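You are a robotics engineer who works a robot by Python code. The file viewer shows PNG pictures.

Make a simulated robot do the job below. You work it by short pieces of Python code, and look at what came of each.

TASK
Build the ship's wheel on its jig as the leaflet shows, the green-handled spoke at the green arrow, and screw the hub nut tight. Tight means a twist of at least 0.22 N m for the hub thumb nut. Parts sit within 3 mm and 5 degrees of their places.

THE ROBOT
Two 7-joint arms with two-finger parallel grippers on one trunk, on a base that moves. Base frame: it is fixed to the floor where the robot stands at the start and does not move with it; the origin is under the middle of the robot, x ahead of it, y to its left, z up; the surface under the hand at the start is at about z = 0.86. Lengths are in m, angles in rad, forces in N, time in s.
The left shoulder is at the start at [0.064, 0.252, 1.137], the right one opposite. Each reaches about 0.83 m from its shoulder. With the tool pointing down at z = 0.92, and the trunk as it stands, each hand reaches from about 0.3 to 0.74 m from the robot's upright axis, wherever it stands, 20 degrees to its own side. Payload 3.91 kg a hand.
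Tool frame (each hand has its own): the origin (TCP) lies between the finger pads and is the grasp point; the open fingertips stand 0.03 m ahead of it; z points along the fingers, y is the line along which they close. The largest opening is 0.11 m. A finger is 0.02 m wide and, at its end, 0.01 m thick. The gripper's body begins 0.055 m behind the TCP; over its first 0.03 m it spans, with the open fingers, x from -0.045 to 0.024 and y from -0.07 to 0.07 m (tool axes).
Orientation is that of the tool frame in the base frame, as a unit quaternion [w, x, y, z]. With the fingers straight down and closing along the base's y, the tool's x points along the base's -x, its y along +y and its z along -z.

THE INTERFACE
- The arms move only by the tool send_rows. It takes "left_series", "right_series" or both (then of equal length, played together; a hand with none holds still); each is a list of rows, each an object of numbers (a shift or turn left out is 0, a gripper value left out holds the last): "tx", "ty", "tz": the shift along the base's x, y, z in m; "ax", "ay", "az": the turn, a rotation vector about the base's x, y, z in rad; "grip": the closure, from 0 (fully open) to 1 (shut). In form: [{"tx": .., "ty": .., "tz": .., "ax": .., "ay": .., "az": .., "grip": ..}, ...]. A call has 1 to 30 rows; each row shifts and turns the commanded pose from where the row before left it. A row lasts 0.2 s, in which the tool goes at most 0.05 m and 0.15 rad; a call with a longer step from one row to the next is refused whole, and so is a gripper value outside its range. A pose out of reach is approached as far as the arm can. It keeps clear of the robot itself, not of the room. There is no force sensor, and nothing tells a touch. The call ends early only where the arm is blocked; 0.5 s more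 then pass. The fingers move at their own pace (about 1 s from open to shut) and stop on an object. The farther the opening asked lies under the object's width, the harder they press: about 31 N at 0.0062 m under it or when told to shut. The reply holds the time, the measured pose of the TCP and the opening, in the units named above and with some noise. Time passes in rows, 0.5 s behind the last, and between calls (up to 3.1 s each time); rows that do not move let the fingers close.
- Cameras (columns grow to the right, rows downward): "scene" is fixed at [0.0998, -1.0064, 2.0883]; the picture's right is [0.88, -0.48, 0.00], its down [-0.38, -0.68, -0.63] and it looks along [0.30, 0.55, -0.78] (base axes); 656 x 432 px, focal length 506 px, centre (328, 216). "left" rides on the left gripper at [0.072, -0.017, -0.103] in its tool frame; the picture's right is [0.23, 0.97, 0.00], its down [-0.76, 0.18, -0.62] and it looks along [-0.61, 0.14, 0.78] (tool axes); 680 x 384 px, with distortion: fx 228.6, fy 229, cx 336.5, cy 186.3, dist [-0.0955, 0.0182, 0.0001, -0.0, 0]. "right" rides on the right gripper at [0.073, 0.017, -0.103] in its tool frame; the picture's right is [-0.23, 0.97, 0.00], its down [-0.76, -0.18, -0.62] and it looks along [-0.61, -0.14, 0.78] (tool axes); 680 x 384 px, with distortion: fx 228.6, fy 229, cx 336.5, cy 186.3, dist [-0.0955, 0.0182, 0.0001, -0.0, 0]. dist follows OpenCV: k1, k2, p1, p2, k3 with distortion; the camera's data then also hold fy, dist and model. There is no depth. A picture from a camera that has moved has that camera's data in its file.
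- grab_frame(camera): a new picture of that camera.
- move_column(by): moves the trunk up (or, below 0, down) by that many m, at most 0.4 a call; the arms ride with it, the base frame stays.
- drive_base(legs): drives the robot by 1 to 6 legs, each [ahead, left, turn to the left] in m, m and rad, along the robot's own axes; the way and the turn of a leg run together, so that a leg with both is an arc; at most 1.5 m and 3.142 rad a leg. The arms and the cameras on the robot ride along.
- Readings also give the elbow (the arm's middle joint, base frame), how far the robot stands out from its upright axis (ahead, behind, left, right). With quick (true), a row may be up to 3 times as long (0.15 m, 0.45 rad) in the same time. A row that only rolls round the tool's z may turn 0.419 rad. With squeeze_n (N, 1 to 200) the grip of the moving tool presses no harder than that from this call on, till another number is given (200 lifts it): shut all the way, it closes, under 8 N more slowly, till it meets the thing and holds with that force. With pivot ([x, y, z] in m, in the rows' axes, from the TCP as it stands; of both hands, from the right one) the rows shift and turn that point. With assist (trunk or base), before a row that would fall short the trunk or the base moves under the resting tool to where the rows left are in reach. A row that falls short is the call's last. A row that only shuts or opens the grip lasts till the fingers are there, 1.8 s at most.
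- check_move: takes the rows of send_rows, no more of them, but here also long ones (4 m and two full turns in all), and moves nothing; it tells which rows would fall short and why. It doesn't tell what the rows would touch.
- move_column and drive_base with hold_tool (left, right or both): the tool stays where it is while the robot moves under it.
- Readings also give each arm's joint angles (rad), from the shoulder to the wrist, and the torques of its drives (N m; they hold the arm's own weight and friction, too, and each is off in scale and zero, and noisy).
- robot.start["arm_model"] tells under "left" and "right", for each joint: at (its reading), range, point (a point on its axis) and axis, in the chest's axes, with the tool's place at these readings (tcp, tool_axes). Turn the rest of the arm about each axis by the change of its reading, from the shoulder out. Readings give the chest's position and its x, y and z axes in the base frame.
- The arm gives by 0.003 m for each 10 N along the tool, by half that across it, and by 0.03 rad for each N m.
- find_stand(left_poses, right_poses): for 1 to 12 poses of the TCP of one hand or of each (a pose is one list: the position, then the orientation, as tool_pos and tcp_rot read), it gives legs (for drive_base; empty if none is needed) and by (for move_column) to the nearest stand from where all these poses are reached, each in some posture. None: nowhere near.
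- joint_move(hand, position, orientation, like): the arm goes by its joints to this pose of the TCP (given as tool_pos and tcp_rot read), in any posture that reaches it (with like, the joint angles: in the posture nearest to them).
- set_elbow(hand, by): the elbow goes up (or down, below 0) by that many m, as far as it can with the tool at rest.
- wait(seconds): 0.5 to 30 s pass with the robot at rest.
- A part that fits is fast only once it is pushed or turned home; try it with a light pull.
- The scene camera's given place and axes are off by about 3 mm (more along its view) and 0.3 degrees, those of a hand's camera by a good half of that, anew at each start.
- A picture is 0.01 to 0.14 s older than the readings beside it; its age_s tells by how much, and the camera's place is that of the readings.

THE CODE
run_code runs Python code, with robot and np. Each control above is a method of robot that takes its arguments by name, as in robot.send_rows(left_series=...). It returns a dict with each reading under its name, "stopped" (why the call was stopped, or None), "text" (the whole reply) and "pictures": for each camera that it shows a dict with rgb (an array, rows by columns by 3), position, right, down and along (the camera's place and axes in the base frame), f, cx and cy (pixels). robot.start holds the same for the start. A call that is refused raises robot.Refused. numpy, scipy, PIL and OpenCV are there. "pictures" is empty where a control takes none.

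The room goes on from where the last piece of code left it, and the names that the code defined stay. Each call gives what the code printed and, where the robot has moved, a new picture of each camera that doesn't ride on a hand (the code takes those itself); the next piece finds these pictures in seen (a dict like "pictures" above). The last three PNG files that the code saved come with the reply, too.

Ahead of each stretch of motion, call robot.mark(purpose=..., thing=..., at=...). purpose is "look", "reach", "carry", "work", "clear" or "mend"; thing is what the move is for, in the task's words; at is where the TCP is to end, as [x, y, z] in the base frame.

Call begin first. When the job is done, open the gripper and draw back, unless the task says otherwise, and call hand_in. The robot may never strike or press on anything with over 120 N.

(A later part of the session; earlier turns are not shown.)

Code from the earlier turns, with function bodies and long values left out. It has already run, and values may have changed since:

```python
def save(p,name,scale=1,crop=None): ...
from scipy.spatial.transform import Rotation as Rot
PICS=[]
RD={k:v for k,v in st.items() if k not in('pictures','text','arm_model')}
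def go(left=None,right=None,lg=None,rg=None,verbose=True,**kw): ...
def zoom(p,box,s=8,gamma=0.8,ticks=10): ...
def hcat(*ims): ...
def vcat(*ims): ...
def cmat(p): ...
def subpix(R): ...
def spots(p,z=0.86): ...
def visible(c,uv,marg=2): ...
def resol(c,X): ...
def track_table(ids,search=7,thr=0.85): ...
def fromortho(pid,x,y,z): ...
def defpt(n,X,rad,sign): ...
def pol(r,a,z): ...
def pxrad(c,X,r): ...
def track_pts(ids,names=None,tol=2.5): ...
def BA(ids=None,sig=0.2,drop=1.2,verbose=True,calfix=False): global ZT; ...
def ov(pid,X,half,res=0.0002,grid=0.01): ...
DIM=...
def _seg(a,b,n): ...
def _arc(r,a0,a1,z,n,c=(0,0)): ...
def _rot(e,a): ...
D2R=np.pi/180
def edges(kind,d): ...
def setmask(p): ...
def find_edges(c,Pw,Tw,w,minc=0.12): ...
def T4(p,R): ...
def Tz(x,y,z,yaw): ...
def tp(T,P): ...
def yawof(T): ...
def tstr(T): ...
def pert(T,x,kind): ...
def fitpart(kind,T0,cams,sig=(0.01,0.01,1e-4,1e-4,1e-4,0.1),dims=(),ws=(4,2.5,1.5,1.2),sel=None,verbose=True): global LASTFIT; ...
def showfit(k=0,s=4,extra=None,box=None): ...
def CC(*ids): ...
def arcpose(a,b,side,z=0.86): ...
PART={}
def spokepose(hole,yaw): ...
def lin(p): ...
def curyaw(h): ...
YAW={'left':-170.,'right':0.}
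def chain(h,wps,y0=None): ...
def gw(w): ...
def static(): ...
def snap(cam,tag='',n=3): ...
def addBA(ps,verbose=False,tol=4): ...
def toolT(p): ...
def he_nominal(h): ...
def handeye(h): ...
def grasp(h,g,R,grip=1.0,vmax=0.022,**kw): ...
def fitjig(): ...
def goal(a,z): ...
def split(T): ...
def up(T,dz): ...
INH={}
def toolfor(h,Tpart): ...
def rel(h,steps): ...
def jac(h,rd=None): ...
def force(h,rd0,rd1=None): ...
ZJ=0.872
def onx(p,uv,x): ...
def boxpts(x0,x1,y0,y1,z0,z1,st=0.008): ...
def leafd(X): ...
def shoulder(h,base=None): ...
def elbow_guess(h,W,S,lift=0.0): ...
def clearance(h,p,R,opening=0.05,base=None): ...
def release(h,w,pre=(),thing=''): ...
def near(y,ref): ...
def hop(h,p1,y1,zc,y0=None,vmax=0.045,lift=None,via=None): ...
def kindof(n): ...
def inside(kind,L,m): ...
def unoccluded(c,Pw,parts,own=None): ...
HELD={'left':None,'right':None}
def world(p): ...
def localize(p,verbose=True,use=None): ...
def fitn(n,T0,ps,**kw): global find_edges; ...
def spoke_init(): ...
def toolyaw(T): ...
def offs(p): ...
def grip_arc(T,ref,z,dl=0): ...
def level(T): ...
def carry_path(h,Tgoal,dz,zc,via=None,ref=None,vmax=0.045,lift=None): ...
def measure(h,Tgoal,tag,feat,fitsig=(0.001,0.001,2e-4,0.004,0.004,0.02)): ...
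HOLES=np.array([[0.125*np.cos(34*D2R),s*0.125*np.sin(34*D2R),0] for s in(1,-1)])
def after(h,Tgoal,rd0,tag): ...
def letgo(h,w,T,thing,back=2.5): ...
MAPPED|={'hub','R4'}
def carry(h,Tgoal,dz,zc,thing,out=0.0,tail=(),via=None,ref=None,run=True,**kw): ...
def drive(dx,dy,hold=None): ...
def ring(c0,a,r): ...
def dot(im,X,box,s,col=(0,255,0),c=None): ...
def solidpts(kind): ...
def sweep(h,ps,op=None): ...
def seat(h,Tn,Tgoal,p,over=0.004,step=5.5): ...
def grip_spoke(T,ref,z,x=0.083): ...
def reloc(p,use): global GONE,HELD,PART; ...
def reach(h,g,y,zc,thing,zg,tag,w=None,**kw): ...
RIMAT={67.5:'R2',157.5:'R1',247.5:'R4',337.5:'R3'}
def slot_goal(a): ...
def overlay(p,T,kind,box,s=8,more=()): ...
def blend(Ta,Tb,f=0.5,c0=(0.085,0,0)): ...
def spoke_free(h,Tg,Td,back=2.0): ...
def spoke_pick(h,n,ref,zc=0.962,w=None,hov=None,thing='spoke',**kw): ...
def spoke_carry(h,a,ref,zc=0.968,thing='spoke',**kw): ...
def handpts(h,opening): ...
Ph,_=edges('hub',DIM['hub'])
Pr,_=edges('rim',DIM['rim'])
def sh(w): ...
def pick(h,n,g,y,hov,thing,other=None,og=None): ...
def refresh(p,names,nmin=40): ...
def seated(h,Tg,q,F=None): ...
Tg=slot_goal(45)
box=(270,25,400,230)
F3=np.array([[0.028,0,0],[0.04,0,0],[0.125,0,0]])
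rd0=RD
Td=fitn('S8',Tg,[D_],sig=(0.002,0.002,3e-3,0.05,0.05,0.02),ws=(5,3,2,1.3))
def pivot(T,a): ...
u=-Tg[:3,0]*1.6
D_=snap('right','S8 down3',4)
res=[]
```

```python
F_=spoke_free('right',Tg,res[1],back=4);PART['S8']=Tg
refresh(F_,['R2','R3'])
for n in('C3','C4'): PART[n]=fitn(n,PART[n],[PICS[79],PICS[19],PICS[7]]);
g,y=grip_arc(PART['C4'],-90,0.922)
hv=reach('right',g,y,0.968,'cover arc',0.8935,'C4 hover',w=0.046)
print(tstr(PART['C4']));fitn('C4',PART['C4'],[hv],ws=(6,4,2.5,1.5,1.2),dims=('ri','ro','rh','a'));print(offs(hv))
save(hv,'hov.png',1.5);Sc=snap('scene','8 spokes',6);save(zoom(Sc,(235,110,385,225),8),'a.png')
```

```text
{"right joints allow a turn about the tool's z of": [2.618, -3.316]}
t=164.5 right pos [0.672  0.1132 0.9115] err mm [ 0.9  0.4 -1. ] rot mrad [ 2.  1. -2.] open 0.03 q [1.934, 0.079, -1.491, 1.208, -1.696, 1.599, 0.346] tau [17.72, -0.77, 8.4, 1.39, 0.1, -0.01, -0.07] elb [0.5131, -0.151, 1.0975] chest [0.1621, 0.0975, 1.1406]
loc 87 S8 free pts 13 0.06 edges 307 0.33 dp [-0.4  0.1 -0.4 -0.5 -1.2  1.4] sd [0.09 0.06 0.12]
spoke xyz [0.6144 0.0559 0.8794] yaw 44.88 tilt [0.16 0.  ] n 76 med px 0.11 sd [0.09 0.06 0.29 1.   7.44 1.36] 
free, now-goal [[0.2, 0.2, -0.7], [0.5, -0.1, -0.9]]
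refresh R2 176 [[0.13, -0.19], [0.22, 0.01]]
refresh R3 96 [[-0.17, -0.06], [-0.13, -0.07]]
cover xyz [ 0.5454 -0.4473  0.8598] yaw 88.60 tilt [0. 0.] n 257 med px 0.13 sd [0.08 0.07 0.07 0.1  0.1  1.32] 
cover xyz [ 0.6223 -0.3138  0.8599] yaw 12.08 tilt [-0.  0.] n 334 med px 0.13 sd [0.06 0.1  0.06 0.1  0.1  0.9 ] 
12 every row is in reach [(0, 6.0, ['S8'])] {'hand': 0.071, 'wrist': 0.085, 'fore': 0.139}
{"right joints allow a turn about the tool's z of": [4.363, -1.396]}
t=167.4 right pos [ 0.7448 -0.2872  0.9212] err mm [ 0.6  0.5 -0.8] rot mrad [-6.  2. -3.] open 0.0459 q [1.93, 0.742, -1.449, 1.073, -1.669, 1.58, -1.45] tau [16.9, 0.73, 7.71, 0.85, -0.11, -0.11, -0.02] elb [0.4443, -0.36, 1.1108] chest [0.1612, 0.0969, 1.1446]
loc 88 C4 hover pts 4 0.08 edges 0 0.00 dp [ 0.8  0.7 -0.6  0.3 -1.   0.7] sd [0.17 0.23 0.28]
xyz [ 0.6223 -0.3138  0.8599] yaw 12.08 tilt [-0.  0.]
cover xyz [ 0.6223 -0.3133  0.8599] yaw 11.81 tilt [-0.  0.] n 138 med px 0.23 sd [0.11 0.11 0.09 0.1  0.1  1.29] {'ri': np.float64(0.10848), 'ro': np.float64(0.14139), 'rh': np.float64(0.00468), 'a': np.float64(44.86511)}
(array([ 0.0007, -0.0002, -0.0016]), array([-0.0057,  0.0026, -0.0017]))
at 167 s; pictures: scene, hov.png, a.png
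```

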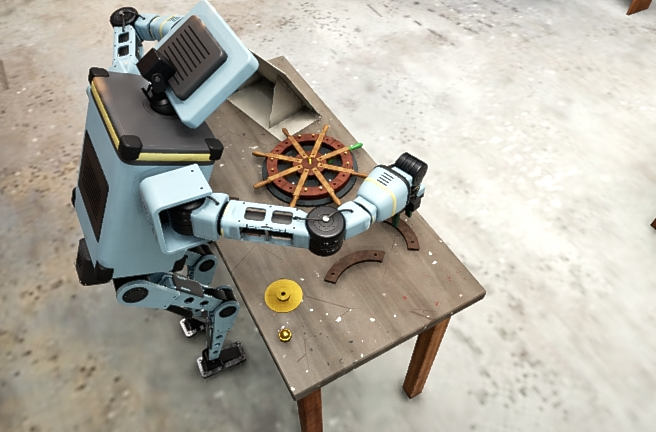

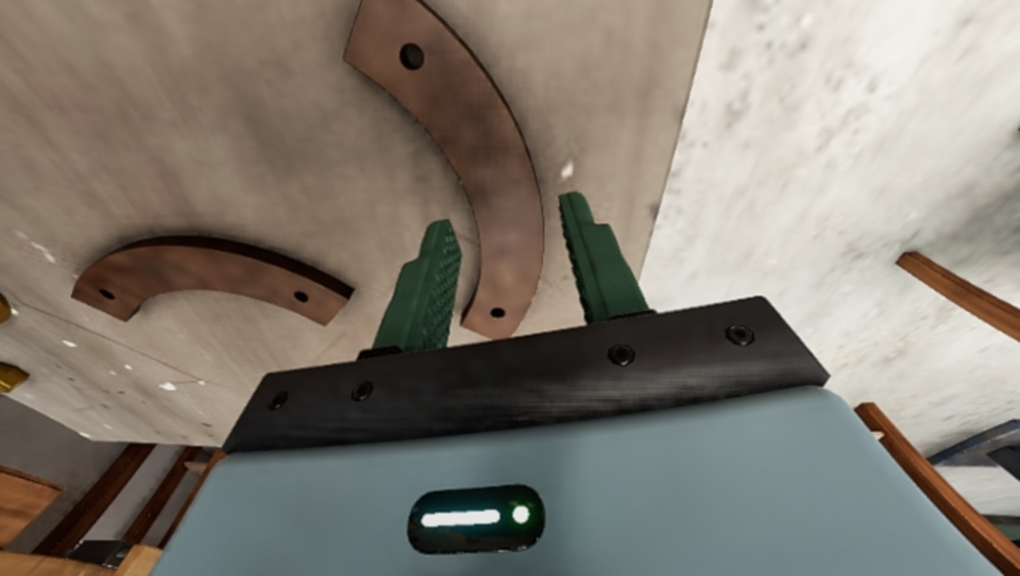

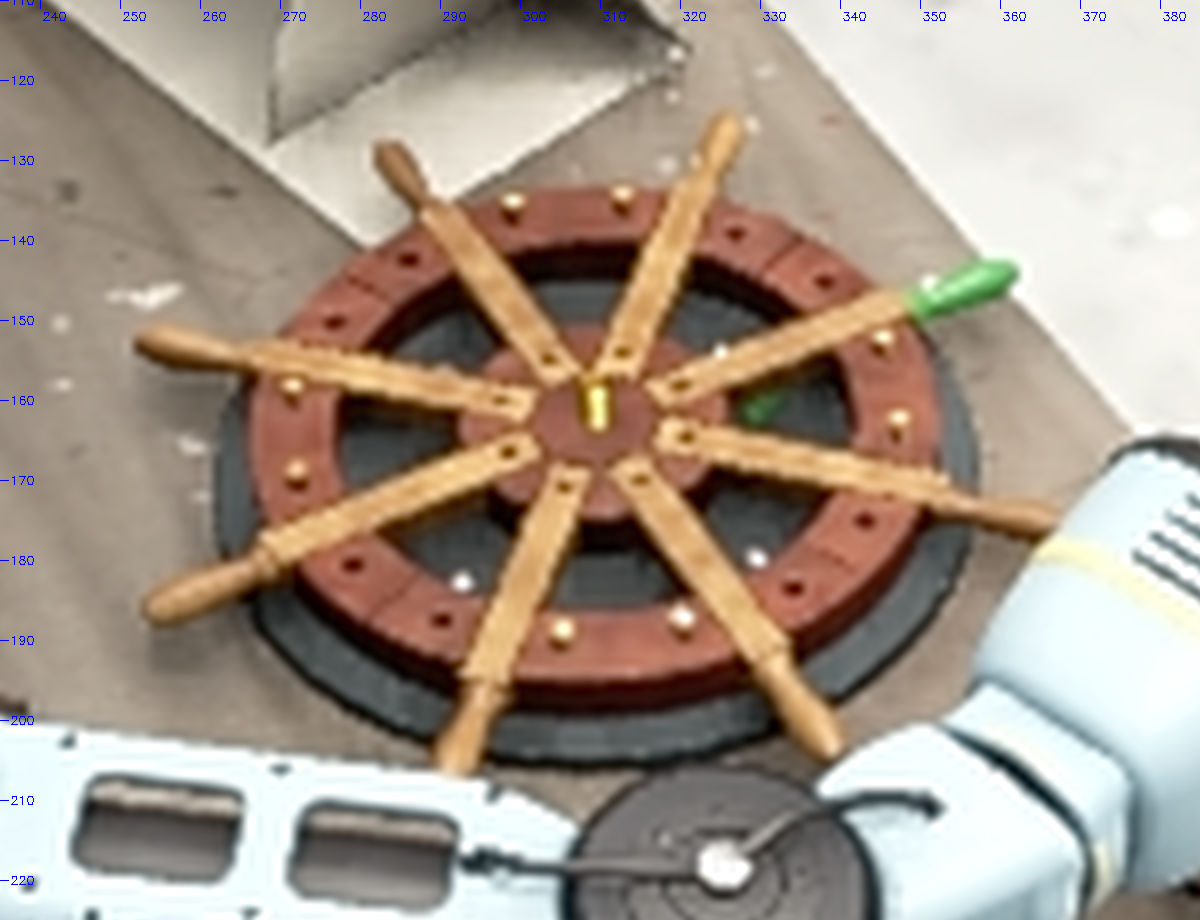

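```python
DIM['cover'].update(ri=0.1084,ro=0.1414,rh=0.0046,a=44.87)
def dowels(a):
    out=[]
    for s in(1,-1):
        m=(a+45*s)%360;T=PART[RIMAT[m]];out.append(tp(T,[0.125*np.cos(11*D2R),-s*0.125*np.sin(11*D2R),0.0257]))
    return np.array(out)
def cover_goal(a):
    d=dowels(a);T=arcpose(d[0],d[1],(np.cos(a*D2R),np.sin(a*D2R)),0.8975);return T
def cover_pick(h,n,ref,hov):
    T0=PART[n];PART[n]=fitn(n,T0,[hov],ws=(6,4,2.5,1.5,1.2));nn=sum(m[2].sum() for m in LASTFIT[2])
    sh_=np.abs(tp(PART[n],HOLES)-tp(T0,HOLES)).max();print('moved %.1f mm'%(sh_*1000));assert sh_<0.003 and nn>70,'look first'
    g,y=grip_arc(PART[n],ref,0.8935);q=pick(h,n,g,y,hov,'cover arc');assert 0.032<RD[h+'_opening']<0.037
    return q
def cover_carry(h,a,ref,zc=0.968,out=0.0,**kw):
    Tg=cover_goal(a);kw=dict(tail=(0.007,0.006),ref=ref,out=out,**kw);print(tstr(Tg),np.linalg.norm(np.subtract(*dowels(a))))
    ps=carry(h,Tg,0.0165,zc,'cover arc',run=False,**kw);sw=sweep(h,ps);print(sw);assert not any(m<1.6 for _,m,_ in sw)
    assert min(min(list(clearance(h,a_,b_,0.046).values())[:3]) for a_,b_ in ps)>0.015
    carry(h,Tg,0.0165,zc,'cover arc',**kw)
    H,Tn=measure(h,Tg,HELD[h]+' over',HOLES);Tn=blend(toolT(H)@INH[h],Tn,0.5,(0.125,0,0));INH[h]=np.linalg.inv(toolT(H))@Tn
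    save(H,'over.png',1.5);return Tg,H,Tn
Q_=cover_pick('right','C4',-90,hv);im1=showfit(0,3)
Tg,H_,Tn=cover_carry('right',22.5,-67);save(hcat(im1,showfit(0,3,extra=np.concatenate([ring(d+[0,0,0.0105],np.array([0,0,1.]),0.0025)[::3] for d in dowels(22.5)]))),'a.png')
```

```text
cover xyz [ 0.6223 -0.3133  0.8599] yaw 11.85 tilt [-0.  0.] n 140 med px 0.26 sd [0.06 0.09 0.09 0.1  0.1  1.16] 
moved 0.4 mm
offset [ 0.7 -0.2 -1.6] [-5.7  2.6 -1.7]
{"right joints allow a turn about the tool's z of": [4.363, -1.396]}
t=169.2 right pos [ 0.7433 -0.2879  0.894 ] err mm [-0.4 -0.4 -0.3] rot mrad [-6.  2. -0.] open 0.0345 q [1.887, 0.737, -1.454, 1.063, -1.681, 1.532, -1.454] tau [16.75, 1.06, 7.73, 1.31, 0.04, -0.05, 0.02] elb [0.4444, -0.3542, 1.1027] chest [0.1613, 0.0969, 1.1446]
loc 90 C4 held pts 2 0.13 edges 0 0.00 dp [ 0.3  0.5  0.1  0.1 -0.1 -0.6] sd [0.37 0.36 0.35]
cover xyz [ 0.6234 -0.3143  0.8598] yaw 12.38 tilt [-0.01 -0.01] n 83 med px 0.19 sd [0.07 0.1  0.24 1.92 1.94 1.54] 
before xyz [ 0.6223 -0.3133  0.8599] yaw 11.85 tilt [-0.  0.]
grip point in tool [-0.16  0.94 21.93] xyz [-0.0007 -0.124   0.0343] yaw 89.70 tilt [-0.31 -0.16] tool xyz [ 0.7446 -0.2874  0.8938] yaw 102.08 tilt [-0.08 -0.34]
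xyz [0.6141 0.056  0.8975] yaw 22.20 tilt [0. 0.] 0.14063459353522884
14 yaw -68.1 [0.7289 0.1032 0.9479] every row is in reach {'hand': 0.045, 'wrist': 0.121, 'fore': 0.138} reach 0.607
[(13, 6.0, ['R2', 'R3'])]
14 yaw -68.1 [0.7289 0.1032 0.9479] every row is in reach {'hand': 0.045, 'wrist': 0.121, 'fore': 0.138} reach 0.607
{"right joints allow a turn about the tool's z of": [4.014, -1.92]}
t=172.3 right pos [0.7295 0.1039 0.9472] err mm [ 0.6  0.7 -0.7] rot mrad [-4. -2.  2.] open 0.0345 q [2.005, -0.033, -1.482, 0.852, -1.66, 1.618, -1.072] tau [19.09, 0.73, 7.09, 1.76, 0.0, -0.13, 0.06] elb [0.5105, -0.1136, 1.1263] chest [0.1603, 0.0973, 1.1431]
loc 91 C4 over pts 4 0.05 edges 364 0.28 dp [-0.8  1.2  2.   0.7 -0.7  1.5] sd [0.17 0.15 0.18]
cover xyz [0.6148 0.0566 0.9138] yaw 22.32 tilt [-0.12 -0.05] n 78 med px 0.23 sd [0.08 0.11 0.19 3.69 3.46 1.61] 
slip mm [[-0.02, -0.13, -0.11], [-0.03, -0.27, -0.1]]
feature error mm (goal-now) [[-0.45, -0.76, -16.51], [-0.71, -0.87, -16.51]] dyaw -0.12
at 172 s; pictures: scene, over.png, a.png
```

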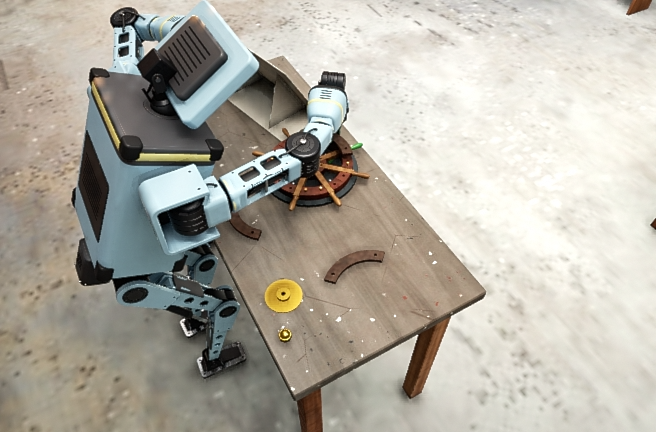

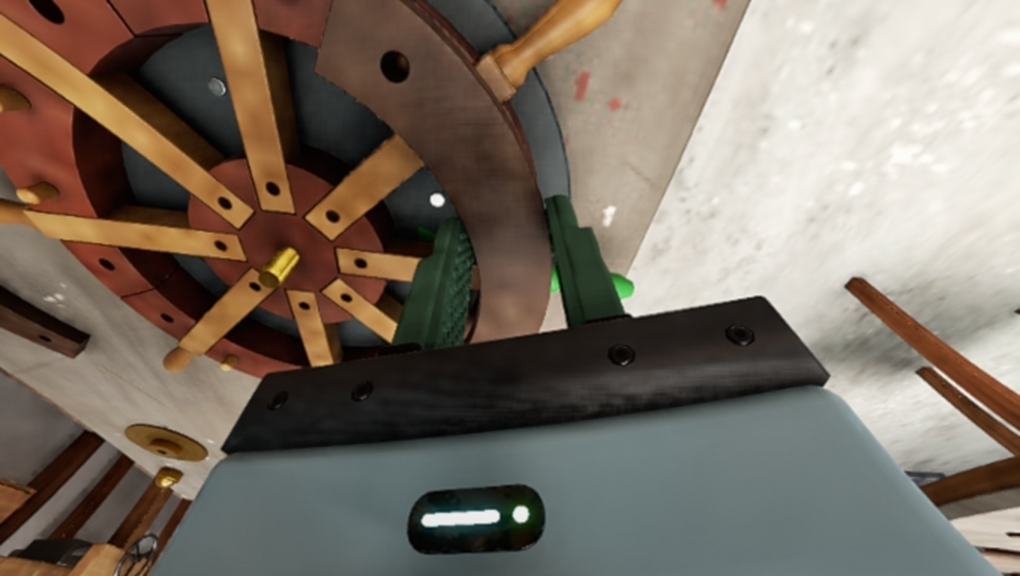

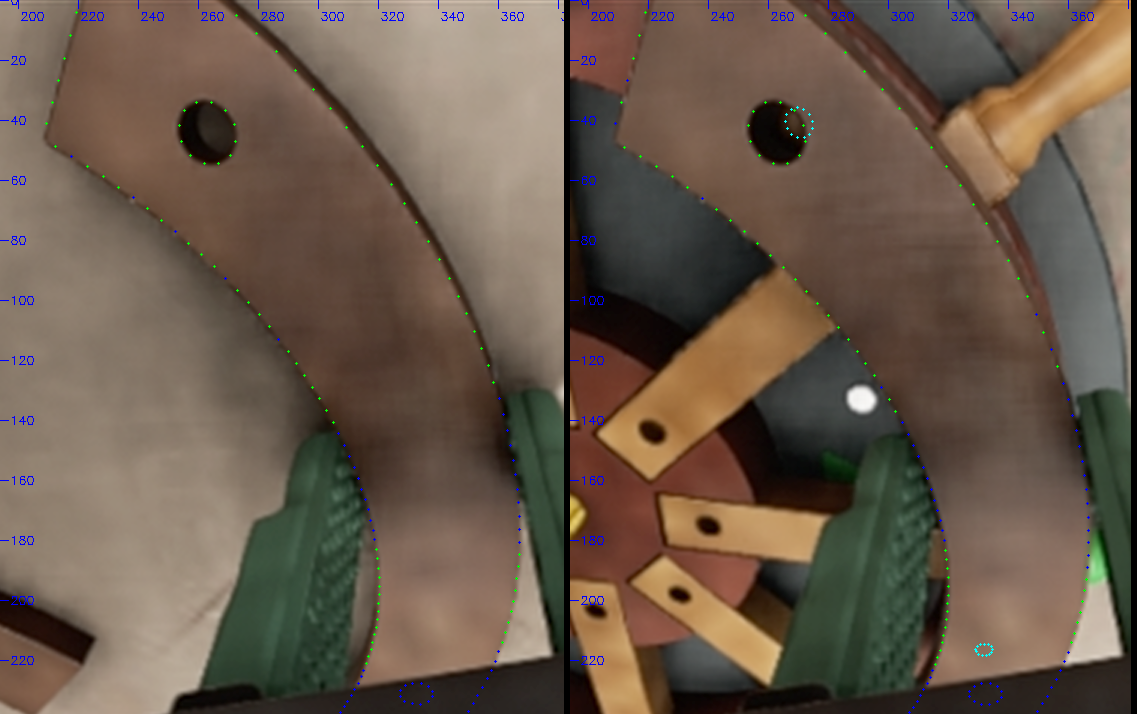

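```python
def align(h,Tn,Tgoal,p,dz,feat,c0):
    tcp=toolT(p)[:3,3];loc=np.linalg.inv(Tn)[:3]@np.r_[tcp,1];loc[2]=0
    d=(tp(Tgoal,loc)-tp(Tn,loc))*1000;dy=(yawof(Tgoal)-yawof(Tn)+180)%360-180;dn=d[2]+dz*1000
    print('align',d.round(2),'dyaw %.2f'%dy);go(**{h:rel(h,[(d[0],d[1],dn*0.4,dy),(0,0,dn*0.6)])});YAW[h]+=dy
    H,Tn=measure(h,Tgoal,HELD[h]+' aligned',feat);Tn=blend(toolT(H)@INH[h],Tn,0.3,c0);INH[h]=np.linalg.inv(toolT(H))@Tn
    return H,Tn
H_,Tn=align('right',Tn,Tg,H_,0.0128,HOLES,(0.125,0,0));rdh=RD
D_,Td=seat('right',Tn,Tg,H_,over=0.004,step=4.5);save(D_,'down.png',2)
```

```text
align [ -0.65  -0.91 -16.51] dyaw -0.15
{"right joints allow a turn about the tool's z of": [4.014, -1.92]}
t=173.1 right pos [0.7301 0.1038 0.9438] err mm [ 1.8  1.5 -0.4] rot mrad [-4. -2.  5.] open 0.0345 q [2.002, -0.03, -1.485, 0.855, -1.662, 1.613, -1.072] tau [18.77, -0.21, 6.83, 1.17, 0.02, -0.05, -0.05] elb [0.5102, -0.117, 1.1229] chest [0.1603, 0.0973, 1.1431]
loc 92 C4 aligned pts 4 0.07 edges 360 0.29 dp [-0.7  2.2 -1.1  1.5 -0.1  0.4] sd [0.17 0.15 0.18]
cover xyz [0.6148 0.0555 0.9103] yaw 22.34 tilt [-0.18 -0.1 ] n 76 med px 0.23 sd [0.07 0.11 0.19 3.72 3.44 1.57] 
slip mm [[-0.0, -0.04, -0.09], [-0.0, -0.06, -0.06]]
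feature error mm (goal-now) [[-0.4, 0.37, -13.16], [-0.72, 0.24, -13.1]] dyaw -0.14
shift [ -0.57   0.24 -13.16] dyaw -0.15
{"right joints allow a turn about the tool's z of": [4.014, -1.92]}
t=174.4 right pos [0.7289 0.1025 0.9307] err mm [ 1.2 -0.   3.6] rot mrad [-2.  1. -0.] open 0.0345 q [1.983, -0.031, -1.492, 0.852, -1.669, 1.595, -1.066] tau [12.93, 0.28, 4.07, 1.71, 0.15, 0.0, 0.0] elb [0.5137, -0.1126, 1.1165] chest [0.1616, 0.0958, 1.144]
wrench [ -8.87  -4.68 -10.48   0.92  -1.56  -0.04]
loc 93 C4 down pts 4 0.05 edges 359 0.31 dp [-1.9  1.   0.1  0.9  0.2 -0. ] sd [0.16 0.14 0.17]
cover xyz [0.6138 0.0575 0.8977] yaw 21.92 tilt [-0.16 -0.81] n 72 med px 0.21 sd [ 0.12  0.12  0.55 12.86 11.06  2.13] 
by hand pose, now-goal mm [[0.0, 1.0, 1.0], [-0.6, 0.7, 0.6]]  by fit [[0.2, 1.2, 1.9], [-0.4, 0.9, 0.2]]
at 174 s; pictures: scene, down.png
```

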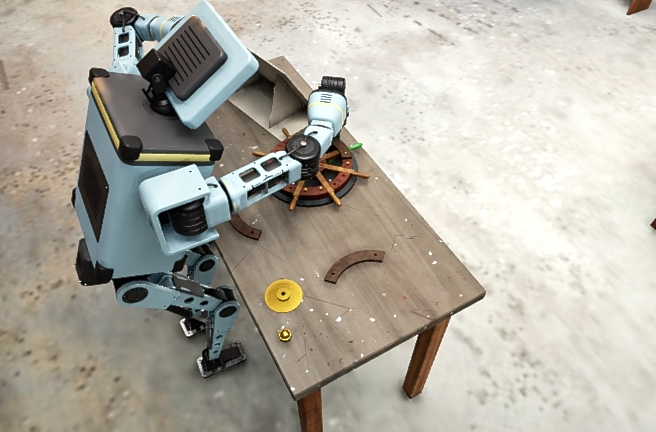

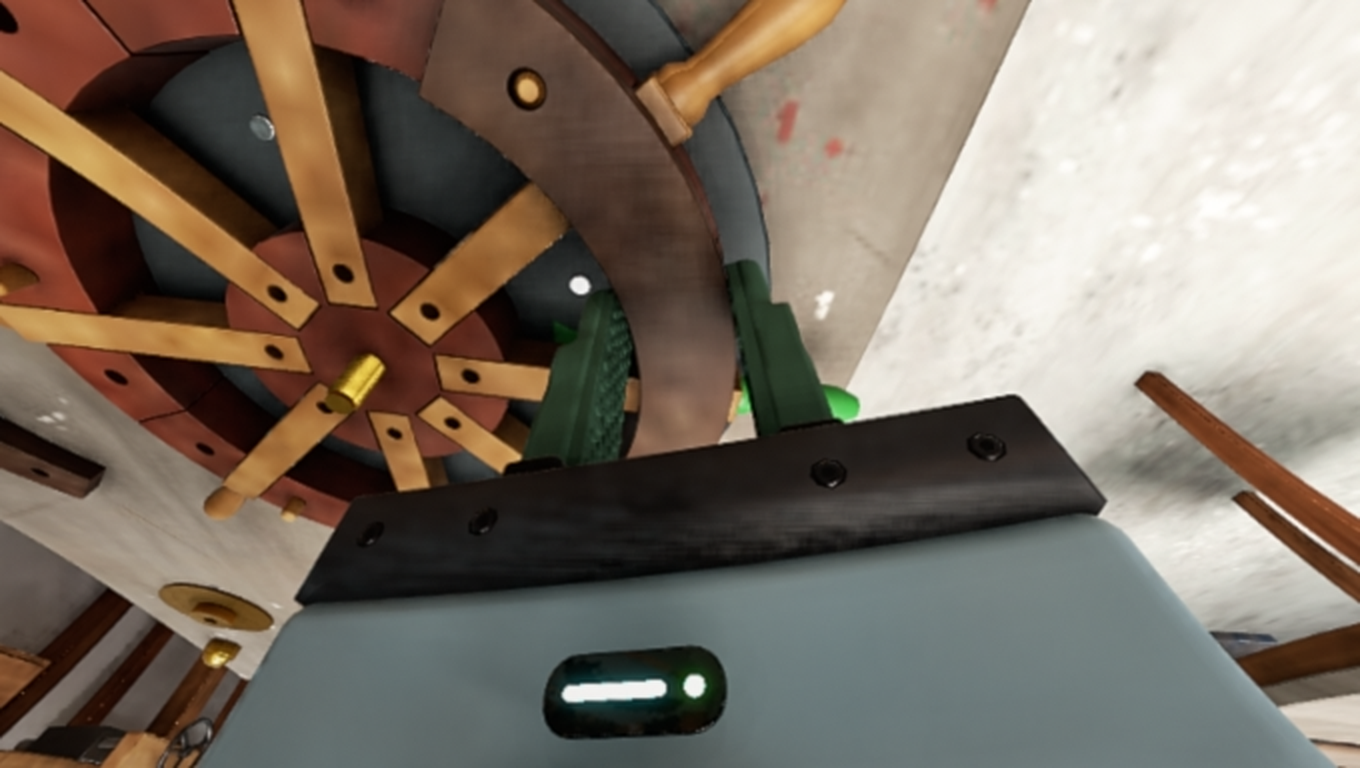

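```python
robot.mark(purpose='work',thing='cover arc',at=split(toolfor('right',Tg))[0].tolist())
go(right=rel('right',[(0,0,-3.5),(0,0,-3)]));q1,T1=after('right',Tg,rdh,'C4 press')
go(right=rel('right',[(0,0,7),(0,0,6)]));q2,T2=after('right',Tg,rdh,'C4 pull')
for p in(D_,q1,q2):
    print(tstr(toolT(p)));fitn('R2',PART['R2'],[p],sig=(0.002,0.002,3e-3,1e-2,1e-2,0.01))
save(hcat(*[zoom(p,(190,0,360,90),4) for p in(q1,q2)]),'a.png')
```

```text
{"right joints allow a turn about the tool's z of": [4.014, -1.92]}
t=175.0 right pos [0.7288 0.1025 0.9307] err mm [ 1.1 -0.  10.1] rot mrad [-1. -2. -0.] open 0.0345 q [1.981, -0.033, -1.492, 0.848, -1.67, 1.593, -1.068] tau [7.6, 0.13, 1.12, 1.21, 0.24, -0.11, -0.02] elb [0.5137, -0.1126, 1.1165] chest [0.1595, 0.0964, 1.1445]
wrench [ -6.03  -2.77 -20.95   0.67  -1.04  -0.03]
loc 94 C4 press pts 4 0.16 edges 356 0.28 dp [-0.7  0.3  0.6  0.3  0.3  2.1] sd [0.16 0.14 0.17]
cover xyz [0.6138 0.0575 0.8972] yaw 21.92 tilt [-0.32 -0.93] n 75 med px 0.17 sd [ 0.11  0.12  0.55 11.83 10.76  2.12] 
by hand pose, now-goal mm [[-0.1, 0.9, 0.9], [-0.7, 0.6, 0.5]]  by fit [[0.1, 1.1, 1.7], [-0.5, 0.9, -0.1]]
{"right joints allow a turn about the tool's z of": [4.014, -1.92]}
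t=175.9 right pos [0.729  0.104  0.9325] err mm [ 1.3  1.5 -1.1] rot mrad [-2.  1.  4.] open 0.0345 q [1.986, -0.026, -1.492, 0.866, -1.669, 1.599, -1.063] tau [18.62, 0.0, 7.25, 2.05, 0.44, 0.17, 0.23] elb [0.5108, -0.1163, 1.1171] chest [0.1627, 0.0963, 1.1446]
wrench [-9.73 -4.52  0.93  0.96 -1.38 -0.27]
loc 95 C4 pull pts 4 0.08 edges 356 0.32 dp [-0.6  1.1 -0.9  1.  -0.7 -1.4] sd [0.16 0.15 0.16]
cover xyz [0.6133 0.0566 0.8988] yaw 22.19 tilt [-0.29 -0.46] n 75 med px 0.25 sd [ 0.11  0.12  0.55 13.37 10.93  2.2 ] 
by hand pose, now-goal mm [[-1.0, 0.4, 1.7], [-0.9, 0.4, 1.4]]  by fit [[-0.8, 0.6, 2.5], [-0.8, 0.5, 1.7]]
xyz [0.7288 0.1039 0.9322] yaw 111.68 tilt [-0.   -0.15]
rim xyz [0.6145 0.0562 0.8721] yaw 67.74 tilt [-0.09 -0.01] n 27 med px 0.12 sd [0.88 0.21 1.48 9.88 7.85 2.44] 
xyz [0.7286 0.1038 0.9321] yaw 111.66 tilt [ 0.1  -0.14]
rim xyz [0.6139 0.0562 0.8712] yaw 67.32 tilt [-0.15 -0.02] n 22 med px 0.11 sd [1.5  0.51 1.97 9.98 8.78 8.96] 
xyz [0.7281 0.1036 0.9329] yaw 111.95 tilt [-0.02 -0.2 ]
rim xyz [0.6143 0.0562 0.8722] yaw 67.78 tilt [-0.04 -0.05] n 25 med px 0.16 sd [1.22 0.27 1.88 9.95 8.78 2.94]
at 176 s; pictures: scene, a.png
```

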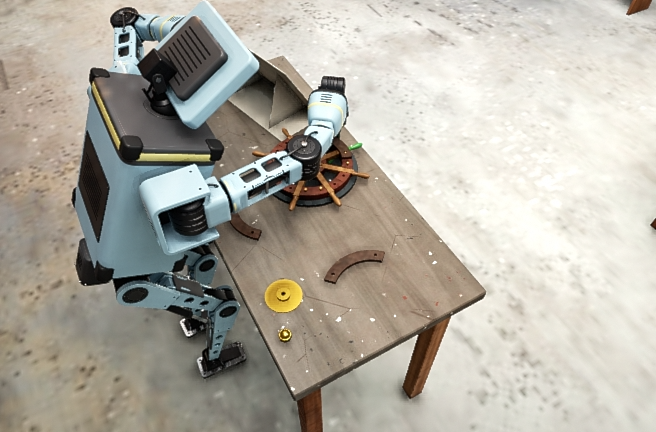

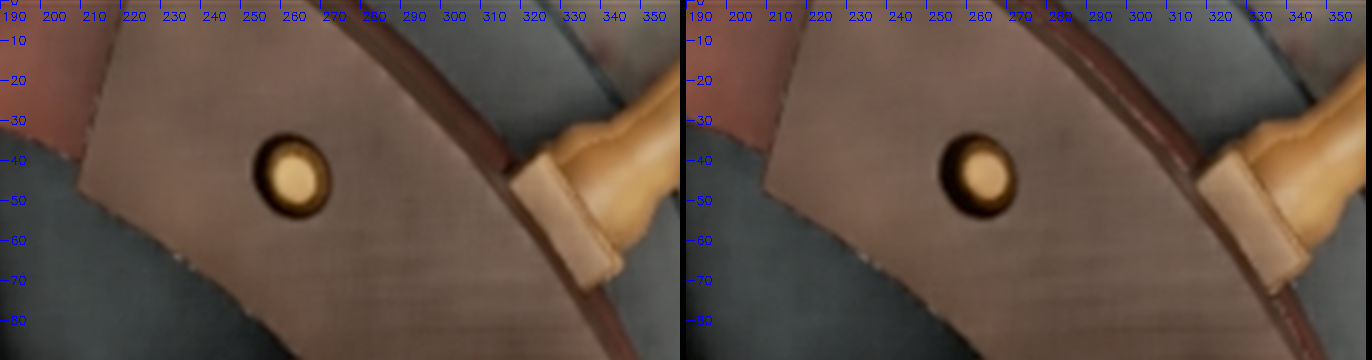

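```python
def cover_free(h,Tg,Td,back):
    n=HELD[h];p=letgo(h,0.046,level(Td),'cover arc',back=back)
    PART[n]=fitn(n,Tz(Td[0,3],Td[1,3],0.898,yawof(Td)),[p],sig=(0.001,0.001,5e-4,1e-3,1e-3,0.01));print('free, now-goal',np.round((tp(PART[n],HOLES)-tp(Tg,HOLES))*1000,1).tolist());MAPPED.add(n);return p
F_=cover_free('right',Tg,T1,-3.0)
for n in('S1','S2','S3','S4','S5','S6','S7','S8'):
    PART[n]=fitn(n,up(PART[n],0.8795-PART[n][2,3]),[F_,PICS[91]],sig=(0.0006,0.0006,2e-4,1e-4,1e-3,0.006),ws=(2,1.3));MAPPED.add(n)
g,y=grip_arc(PART['C3'],0,0.922)
hv=reach('right',g,y,0.975,'cover arc',0.8935,'C3 hover')
save(hv,'hov.png',1.5)
Q_=cover_pick('right','C3',0,hv)
Tg,H_,Tn=cover_carry('right',292.5,-157,out=0.0005)
```

```text
{"right joints allow a turn about the tool's z of": [4.014, -1.92]}
t=176.9 right pos [0.728  0.1028 0.9319] err mm [0.3 0.3 1.3] rot mrad [-3.  2.  4.] open 0.0462 q [1.983, -0.028, -1.492, 0.859, -1.669, 1.597, -1.065] tau [17.99, -0.22, 6.75, 0.96, 0.04, -0.07, -0.02] elb [0.5104, -0.1156, 1.1172] chest [0.1624, 0.0964, 1.1447]
loc 96 C4 free pts 4 0.07 edges 353 0.33 dp [-1.2  1.2 -0.9  1.5 -0.8  0.7] sd [0.17 0.14 0.16]
cover xyz [0.6133 0.0563 0.8983] yaw 22.16 tilt [ 0. -0.] n 95 med px 0.21 sd [0.07 0.13 0.28 0.99 0.99 1.65] 
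free, now-goal [[-0.7, 0.2, 0.8], [-0.8, 0.2, 0.8]]
spoke xyz [0.6146 0.0558 0.8796] yaw 89.96 tilt [-0. -0.] n 133 med px 0.20 sd [0.14 0.13 0.18 0.1  0.99 1.61] 
spoke xyz [0.6148 0.0561 0.8796] yaw 135.00 tilt [0.02 0.  ] n 132 med px 0.15 sd [0.17 0.14 0.18 0.1  0.98 1.89] 
spoke xyz [0.6144 0.0565 0.8796] yaw -179.43 tilt [-0.35 -0.  ] n 155 med px 0.13 sd [0.19 0.16 0.18 0.1  0.98 1.83] 
spoke xyz [0.6141 0.0559 0.8796] yaw -134.93 tilt [-0.38 -0.  ] n 122 med px 0.18 sd [0.21 0.23 0.18 0.1  1.   1.65] 
spoke xyz [0.6143 0.0562 0.8795] yaw -89.85 tilt [-0.  0.] n 76 med px 0.15 sd [0.18 0.26 0.18 0.1  1.   3.67] 
spoke xyz [0.6144 0.0563 0.8795] yaw -45.17 tilt [-0.  0.] n 81 med px 0.16 sd [0.17 0.22 0.18 0.1  0.99 4.47] 
spoke xyz [0.6142 0.0562 0.8795] yaw -0.19 tilt [ 0. -0.] n 81 med px 0.19 sd [0.12 0.19 0.18 0.1  0.99 3.24] 
spoke xyz [0.6143 0.056  0.8796] yaw 44.83 tilt [0. 0.] n 134 med px 0.21 sd [0.08 0.1  0.15 0.1  0.99 1.59] 
14 every row is in reach [(0, 6.0, ['C4'])] {'hand': 0.048, 'wrist': 0.124, 'fore': 0.142}
{"right joints allow a turn about the tool's z of": [5.411, -0.349]}
t=180.2 right pos [ 0.5499 -0.3233  0.9209] err mm [ 1.5 -0.7 -1.1] rot mrad [-4.  0. -2.] open 0.0462 q [1.876, 1.356, -1.452, 1.965, -1.625, 1.546, -2.506] tau [9.02, 2.29, 8.93, 1.27, -0.07, -0.1, 0.07] elb [0.2807, -0.4734, 1.1209] chest [0.1619, 0.0968, 1.1426]
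loc 97 C3 hover pts 4 0.05 edges 73 0.31 dp [ 0.9  0.2 -0.2 -1.2  0.2 -0. ] sd [0.16 0.18 0.15]
cover xyz [ 0.5456 -0.4474  0.8598] yaw 88.61 tilt [0. 0.] n 134 med px 0.32 sd [0.09 0.06 0.09 0.1  0.1  1.19] 
moved 0.2 mm
offset [ 2.1 -1.9 -1.1] [-5.3  0.2 -0.9]
{"right joints allow a turn about the tool's z of": [5.411, -0.349]}
t=182.0 right pos [ 0.5478 -0.3201  0.8945] err mm [1.4 0.7 0.5] rot mrad [-6.  0. -3.] open 0.0342 q [1.824, 1.351, -1.475, 1.969, -1.665, 1.485, -2.494] tau [9.17, 2.73, 9.02, 1.57, -0.06, -0.12, 0.05] elb [0.2803, -0.4753, 1.1151] chest [0.1619, 0.0968, 1.1426]
loc 98 C3 held pts 2 0.15 edges 11 0.09 dp [ 0.3 -0.9 -0.7 -0.3  0.1 -0.7] sd [0.2  0.4  0.19]
cover xyz [ 0.5449 -0.4461  0.8599] yaw 88.18 tilt [0.01 0.  ] n 84 med px 0.33 sd [0.1  0.08 0.25 1.97 1.91 1.73] 
before xyz [ 0.5456 -0.4474  0.8598] yaw 88.61 tilt [0. 0.]
grip point in tool [-1.19  0.93 22.42] xyz [-0.0003 -0.124   0.0353] yaw 90.39 tilt [-0.05 -0.39] tool xyz [ 0.5476 -0.3219  0.8943] yaw 178.57 tilt [ 0.04 -0.4 ]
xyz [0.6146 0.0555 0.8975] yaw -67.52 tilt [ 0. -0.] 0.13814122730358228
24 yaw -157.1 [ 0.6634 -0.0593  0.9484] every row is in reach {'hand': 0.239, 'wrist': 0.252, 'fore': 0.305} reach 0.493
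[(23, 6.0, ['R3', 'R4', 'C4'])]
24 yaw -157.1 [ 0.6634 -0.0593  0.9484] every row is in reach {'hand': 0.239, 'wrist': 0.252, 'fore': 0.305} reach 0.493
{"right joints allow a turn about the tool's z of": [2.443, -3.491]}
t=187.2 right pos [ 0.6653 -0.0593  0.9478] err mm [ 1.9 -0.  -0.6] rot mrad [-1.  4.  5.] open 0.0342 q [1.972, 0.552, -1.45, 1.574, -1.628, 1.655, 0.614] tau [16.15, 0.2, 9.11, 0.99, -0.06, -0.09, -0.04] elb [0.4812, -0.3039, 1.1163] chest [0.1618, 0.0969, 1.1414]
loc 99 C3 over pts 10 0.10 edges 842 0.28 dp [-0.2 -0.   0.2 -1.2 -1.2  1.8] sd [0.09 0.11 0.11]
cover xyz [0.6165 0.0552 0.9136] yaw -67.11 tilt [0.   0.25] n 79 med px 0.18 sd [0.11 0.08 0.18 3.28 3.7  1.73] 
slip mm [[0.04, -0.05, -0.18], [0.04, 0.0, -0.17]]
feature error mm (goal-now) [[-2.35, -0.49, -16.44], [-2.73, 0.41, -16.68]] dyaw -0.40
at 187 s; pictures: scene, hov.png, over.png
```

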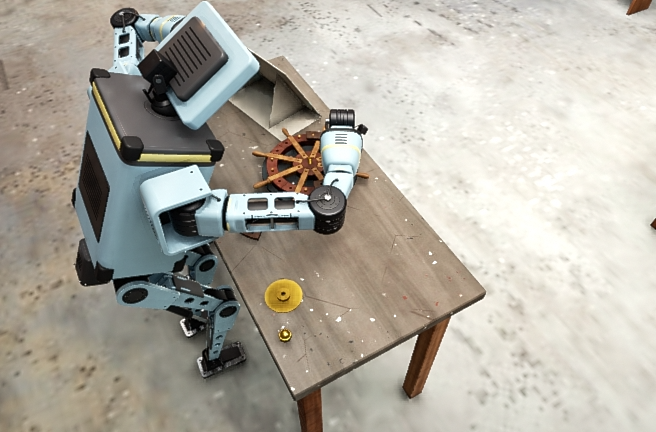

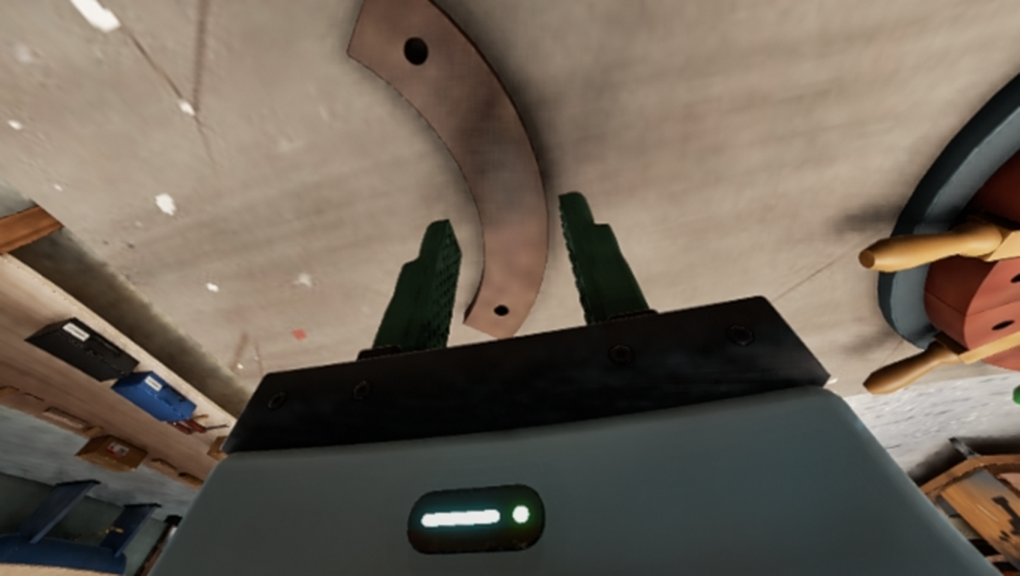

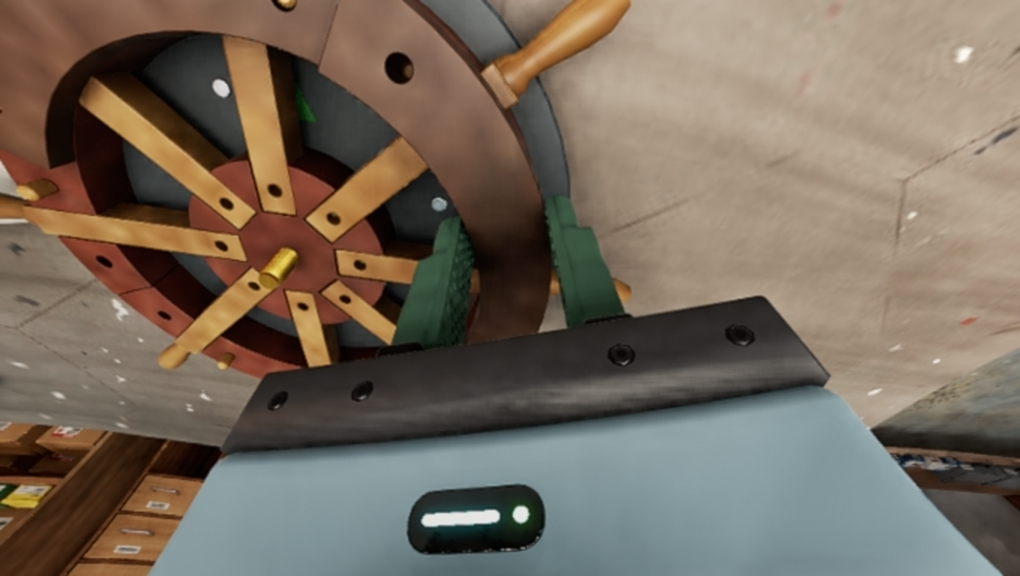

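```python
for n,a in(('R1',157.5),('R4',247.5),('R3',337.5),('R2',67.5)): print(n,np.round((tp(PART[n],HOLES)-tp(goal(a,ZJ),HOLES))*1000,2).tolist())
ez=np.array([0,0,1.]);dw=np.concatenate([dowels(a) for a in(22.5,112.5,202.5,292.5)])
ex=np.concatenate([ring(d+[0,0,0.0105],ez,0.0025)[::3] for d in dw])
Pc,_=edges('cover',DIM['cover'])
save(vcat(overlay(H_,Tn,'cover',(160,0,350,110),7,[(ex,(0,255,255)),(tp(PART['C4'],Pc),(255,0,0))]),hcat(overlay(F_,PART['C4'],'cover',(120,230,200,280),7,[(ex,(0,255,255))]),overlay(H_,Tn,'cover',(0,100,80,150),7,[(ex,(0,255,255))]))),'a.png')
```

```text
R1 [[0.71, -0.35, 0.01], [0.1, -0.1, 0.01]]
R4 [[1.06, 0.51, -0.36], [0.54, -0.75, -0.36]]
R3 [[-0.2, -0.34, -0.55], [-0.76, -0.1, -0.54]]
R2 [[-0.46, 0.49, -0.32], [-0.42, 0.58, -0.32]]
at 187 s; pictures: a.png
```

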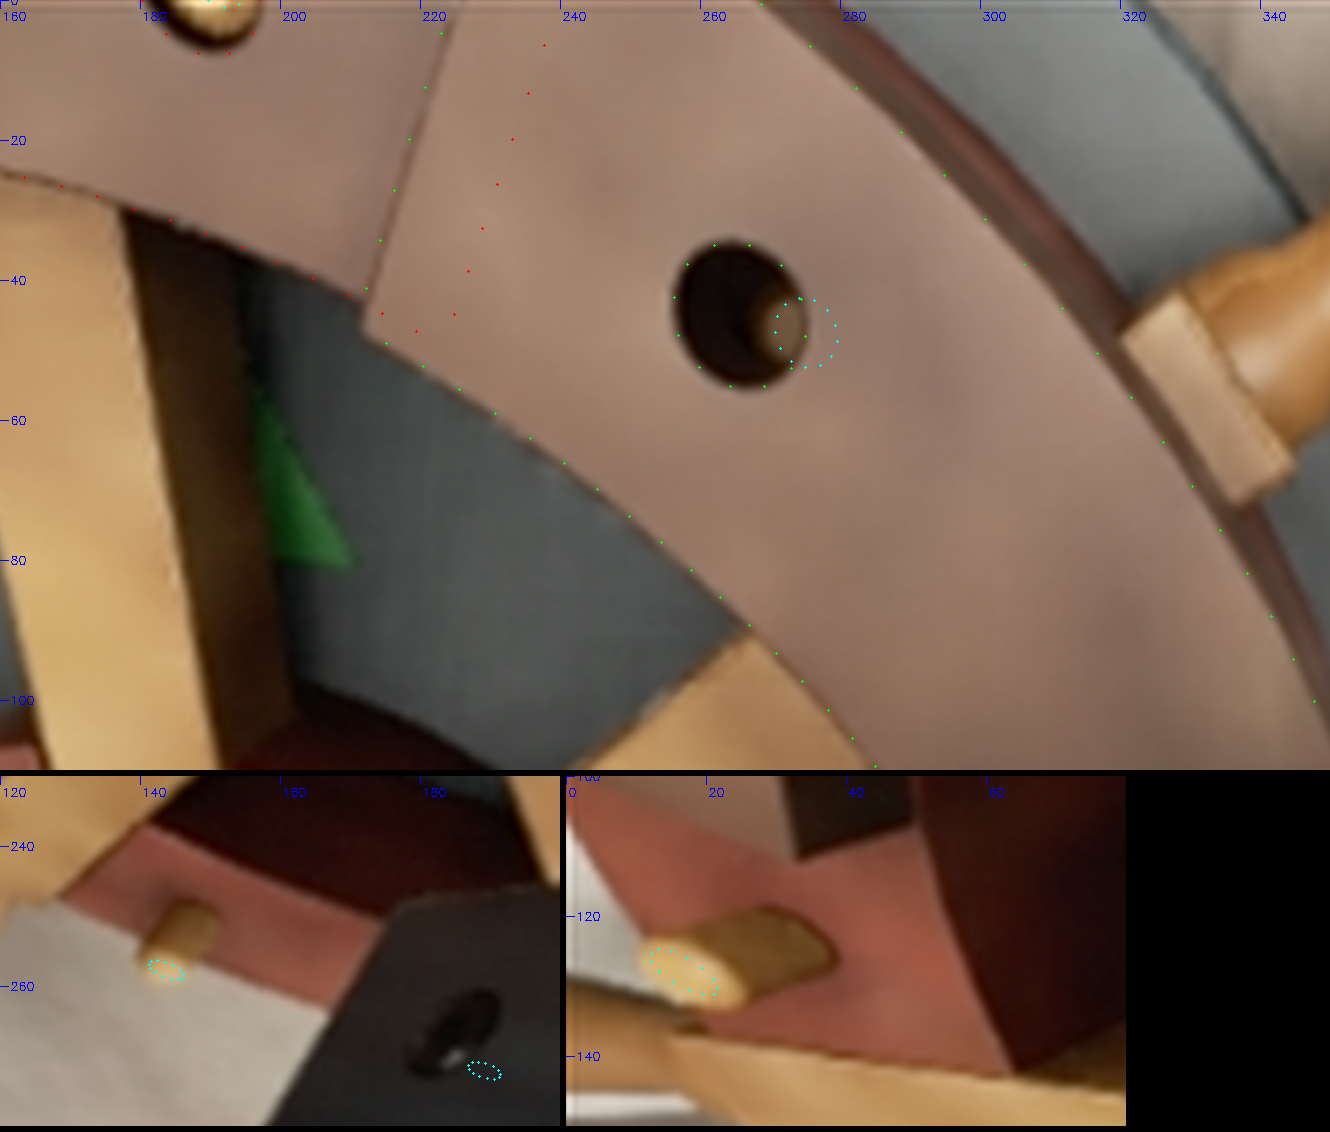

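```python
PART['R3']=PART['R3'].copy();PART['R3'][:2,3]+=[-0.0001,0.0007];Tg=cover_goal(292.5)
H_,Tn=align('right',Tn,Tg,H_,0.0138,HOLES,(0.125,0,0));rdh=RD
e_=(tp(Tg,HOLES)-tp(Tn,HOLES))[:,:2].mean(0)
D_,Td=seat('right',Tn,Tg,H_,over=0.0045,step=4.5);save(D_,'down.png',2)
```

```text
align [ -2.61   0.31 -16.56] dyaw -0.11
{"right joints allow a turn about the tool's z of": [2.269, -3.491]}
t=188.2 right pos [ 0.6626 -0.0589  0.9459] err mm [1.8 0.1 0.2] rot mrad [-1.  4. -0.] open 0.0342 q [1.967, 0.559, -1.452, 1.59, -1.632, 1.651, 0.63] tau [16.4, 0.99, 9.33, 1.73, 0.02, -0.06, -0.01] elb [0.4787, -0.3055, 1.1137] chest [0.1617, 0.0969, 1.1414]
loc 100 C3 aligned pts 10 0.14 edges 838 0.28 dp [-0.9  0.1 -0.1 -0.5 -0.7  1.1] sd [0.09 0.11 0.11]
cover xyz [0.6145 0.0556 0.9111] yaw -67.58 tilt [0.01 0.28] n 75 med px 0.17 sd [0.11 0.07 0.17 3.27 3.69 1.67] 
slip mm [[0.02, -0.02, -0.13], [0.02, 0.02, -0.18]]
feature error mm (goal-now) [[0.06, 0.69, -13.87], [0.39, -0.09, -14.15]] dyaw 0.35
shift [  0.35   0.36 -14.  ] dyaw 0.36
{"right joints allow a turn about the tool's z of": [2.443, -3.491]}
t=189.5 right pos [ 0.6624 -0.0586  0.9365] err mm [1.2 0.  9.3] rot mrad [12.  2.  1.] open 0.0342 q [1.948, 0.559, -1.454, 1.583, -1.642, 1.628, 0.614] tau [8.94, -0.75, 3.08, 0.75, -0.31, -0.5, 0.06] elb [0.4778, -0.3069, 1.1071] chest [0.1614, 0.0974, 1.1427]
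wrench [  6.01   5.37 -17.86  -0.79   0.64  -0.06]
loc 101 C3 down pts 9 0.13 edges 822 0.27 dp [-1.   1.3  0.7  0.  -1.8  1.2] sd [0.09 0.11 0.1 ]
cover xyz [0.6142 0.0563 0.909 ] yaw -67.15 tilt [-2.29 -3.51] n 78 med px 0.19 sd [ 0.12  0.1   0.43 10.02 12.05  2.44] 
by hand pose, now-goal mm [[-0.1, 0.6, 5.7], [0.1, 0.3, 5.2]]  by fit [[0.1, 0.7, 11.5], [0.3, 0.9, 3.0]]
at 190 s; pictures: scene, down.png
```

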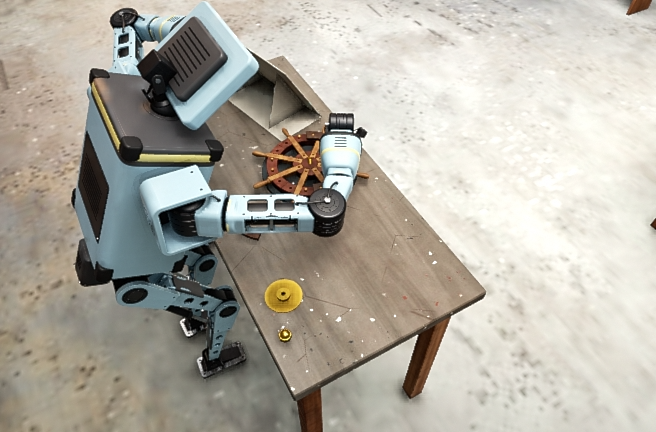

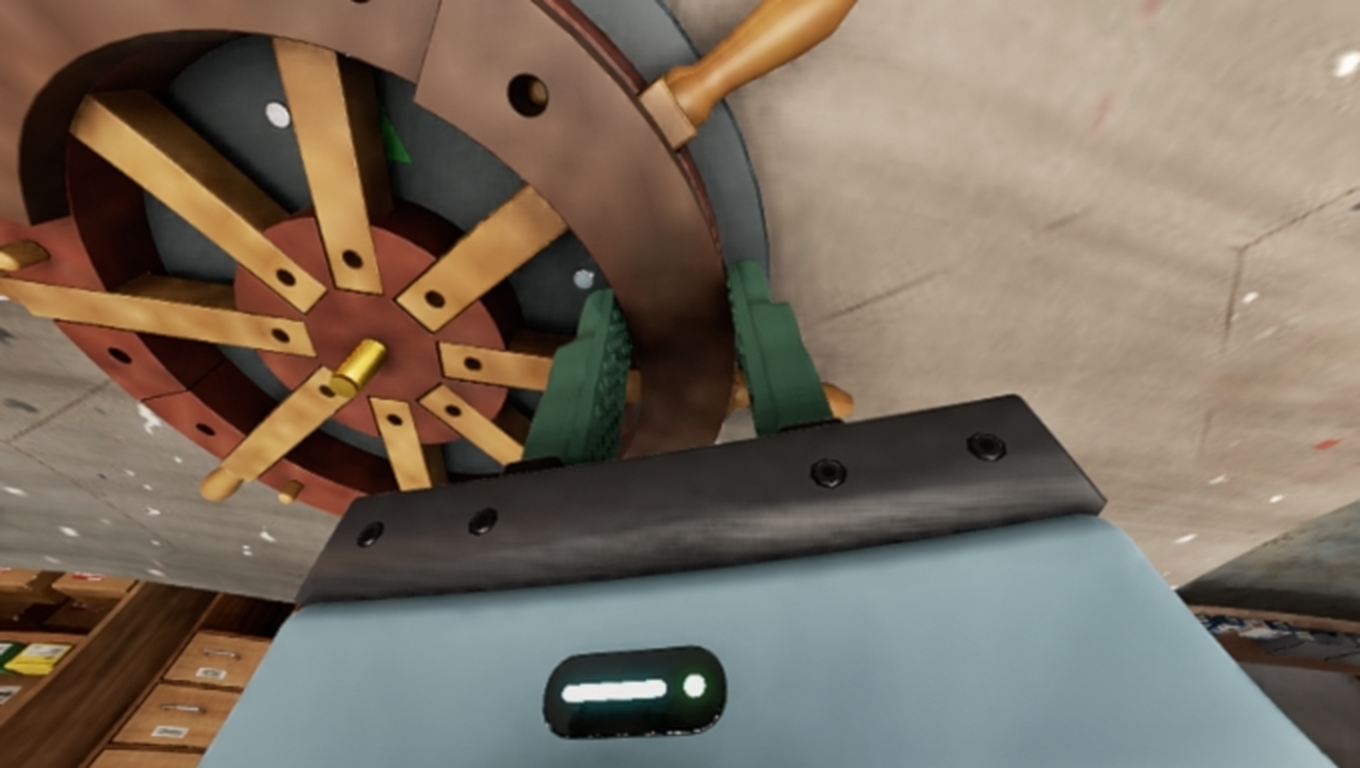

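```python
def pivc(T,a): return T@T4([0.125,0,0.006],np.eye(3))@T4([0,0,0],Rot.from_euler('x',a,degrees=True))@T4([-0.125,0,-0.006],np.eye(3))
Ts=fitn('C3',Td,[D_],sig=(0.002,0.002,2e-3,0.05,0.05,0.02),ws=(3,2,1.3))
CORN=np.array([[r_*np.cos(44.87*D2R),s_*r_*np.sin(44.87*D2R),0] for s_ in(1,-1) for r_ in(0.1084,0.1414)])
print('holes',np.round((tp(Ts,HOLES)-tp(Tg,HOLES))*1000,1).tolist(),'corner z',tp(Ts,CORN)[:,2])
for p in(PICS[99],PICS[100],D_):
    T4_=fitn('C4',PART['C4'],[p],sig=(0.001,0.001,5e-4,1e-3,1e-3,0.01),ws=(2,1.3))
    nrm=T4_[:3,:3]@np.array([-np.sin(44.87*D2R),-np.cos(44.87*D2R),0]);print('gap mm',((tp(Ts,CORN[:2])-tp(T4_,CORN[2:]))@nrm*1000).round(2))
dw=dowels(292.5);ex=np.concatenate([ring(d+[0,0,0.0105],ez,0.0025)[::3] for d in np.r_[dw,dowels(22.5)]])
save(overlay(D_,Ts,'cover',(160,0,350,110),7,[(ex,(0,255,255)),(tp(T4_,Pc),(255,0,0))]),'a.png');print(dw,tp(Ts,HOLES))
```

```text
cover xyz [0.6145 0.0563 0.9085] yaw -67.21 tilt [-2.83 -3.44] n 79 med px 0.18 sd [ 0.11  0.11  0.51 13.06 15.75  3.2 ] 
holes [[0.3, 0.6, 12.1], [0.5, 1.0, 2.4]] corner z [0.911  0.9117 0.9005 0.898 ]
cover xyz [0.6134 0.0559 0.8979] yaw 22.35 tilt [-0.01  0.02] n 61 med px 0.11 sd [0.08 0.28 0.33 0.96 0.97 1.8 ] 
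gap mm [-0.89 -0.93]
cover xyz [0.6134 0.0561 0.8978] yaw 22.24 tilt [-0.02  0.02] n 58 med px 0.09 sd [0.26 0.68 0.35 0.96 0.97 5.56] 
gap mm [-0.94 -1.03]
cover xyz [0.6134 0.0561 0.8978] yaw 22.21 tilt [-0.02  0.02] n 58 med px 0.15 sd [0.3  0.74 0.34 0.95 0.96 6.52] 
gap mm [-0.91 -1.02]
[[ 0.718  -0.0132  0.8972]
 [ 0.5904 -0.0667  0.8973]] [[ 0.7189 -0.0123  0.9096]
 [ 0.5902 -0.066   0.8999]]
at 190 s; pictures: a.png
```

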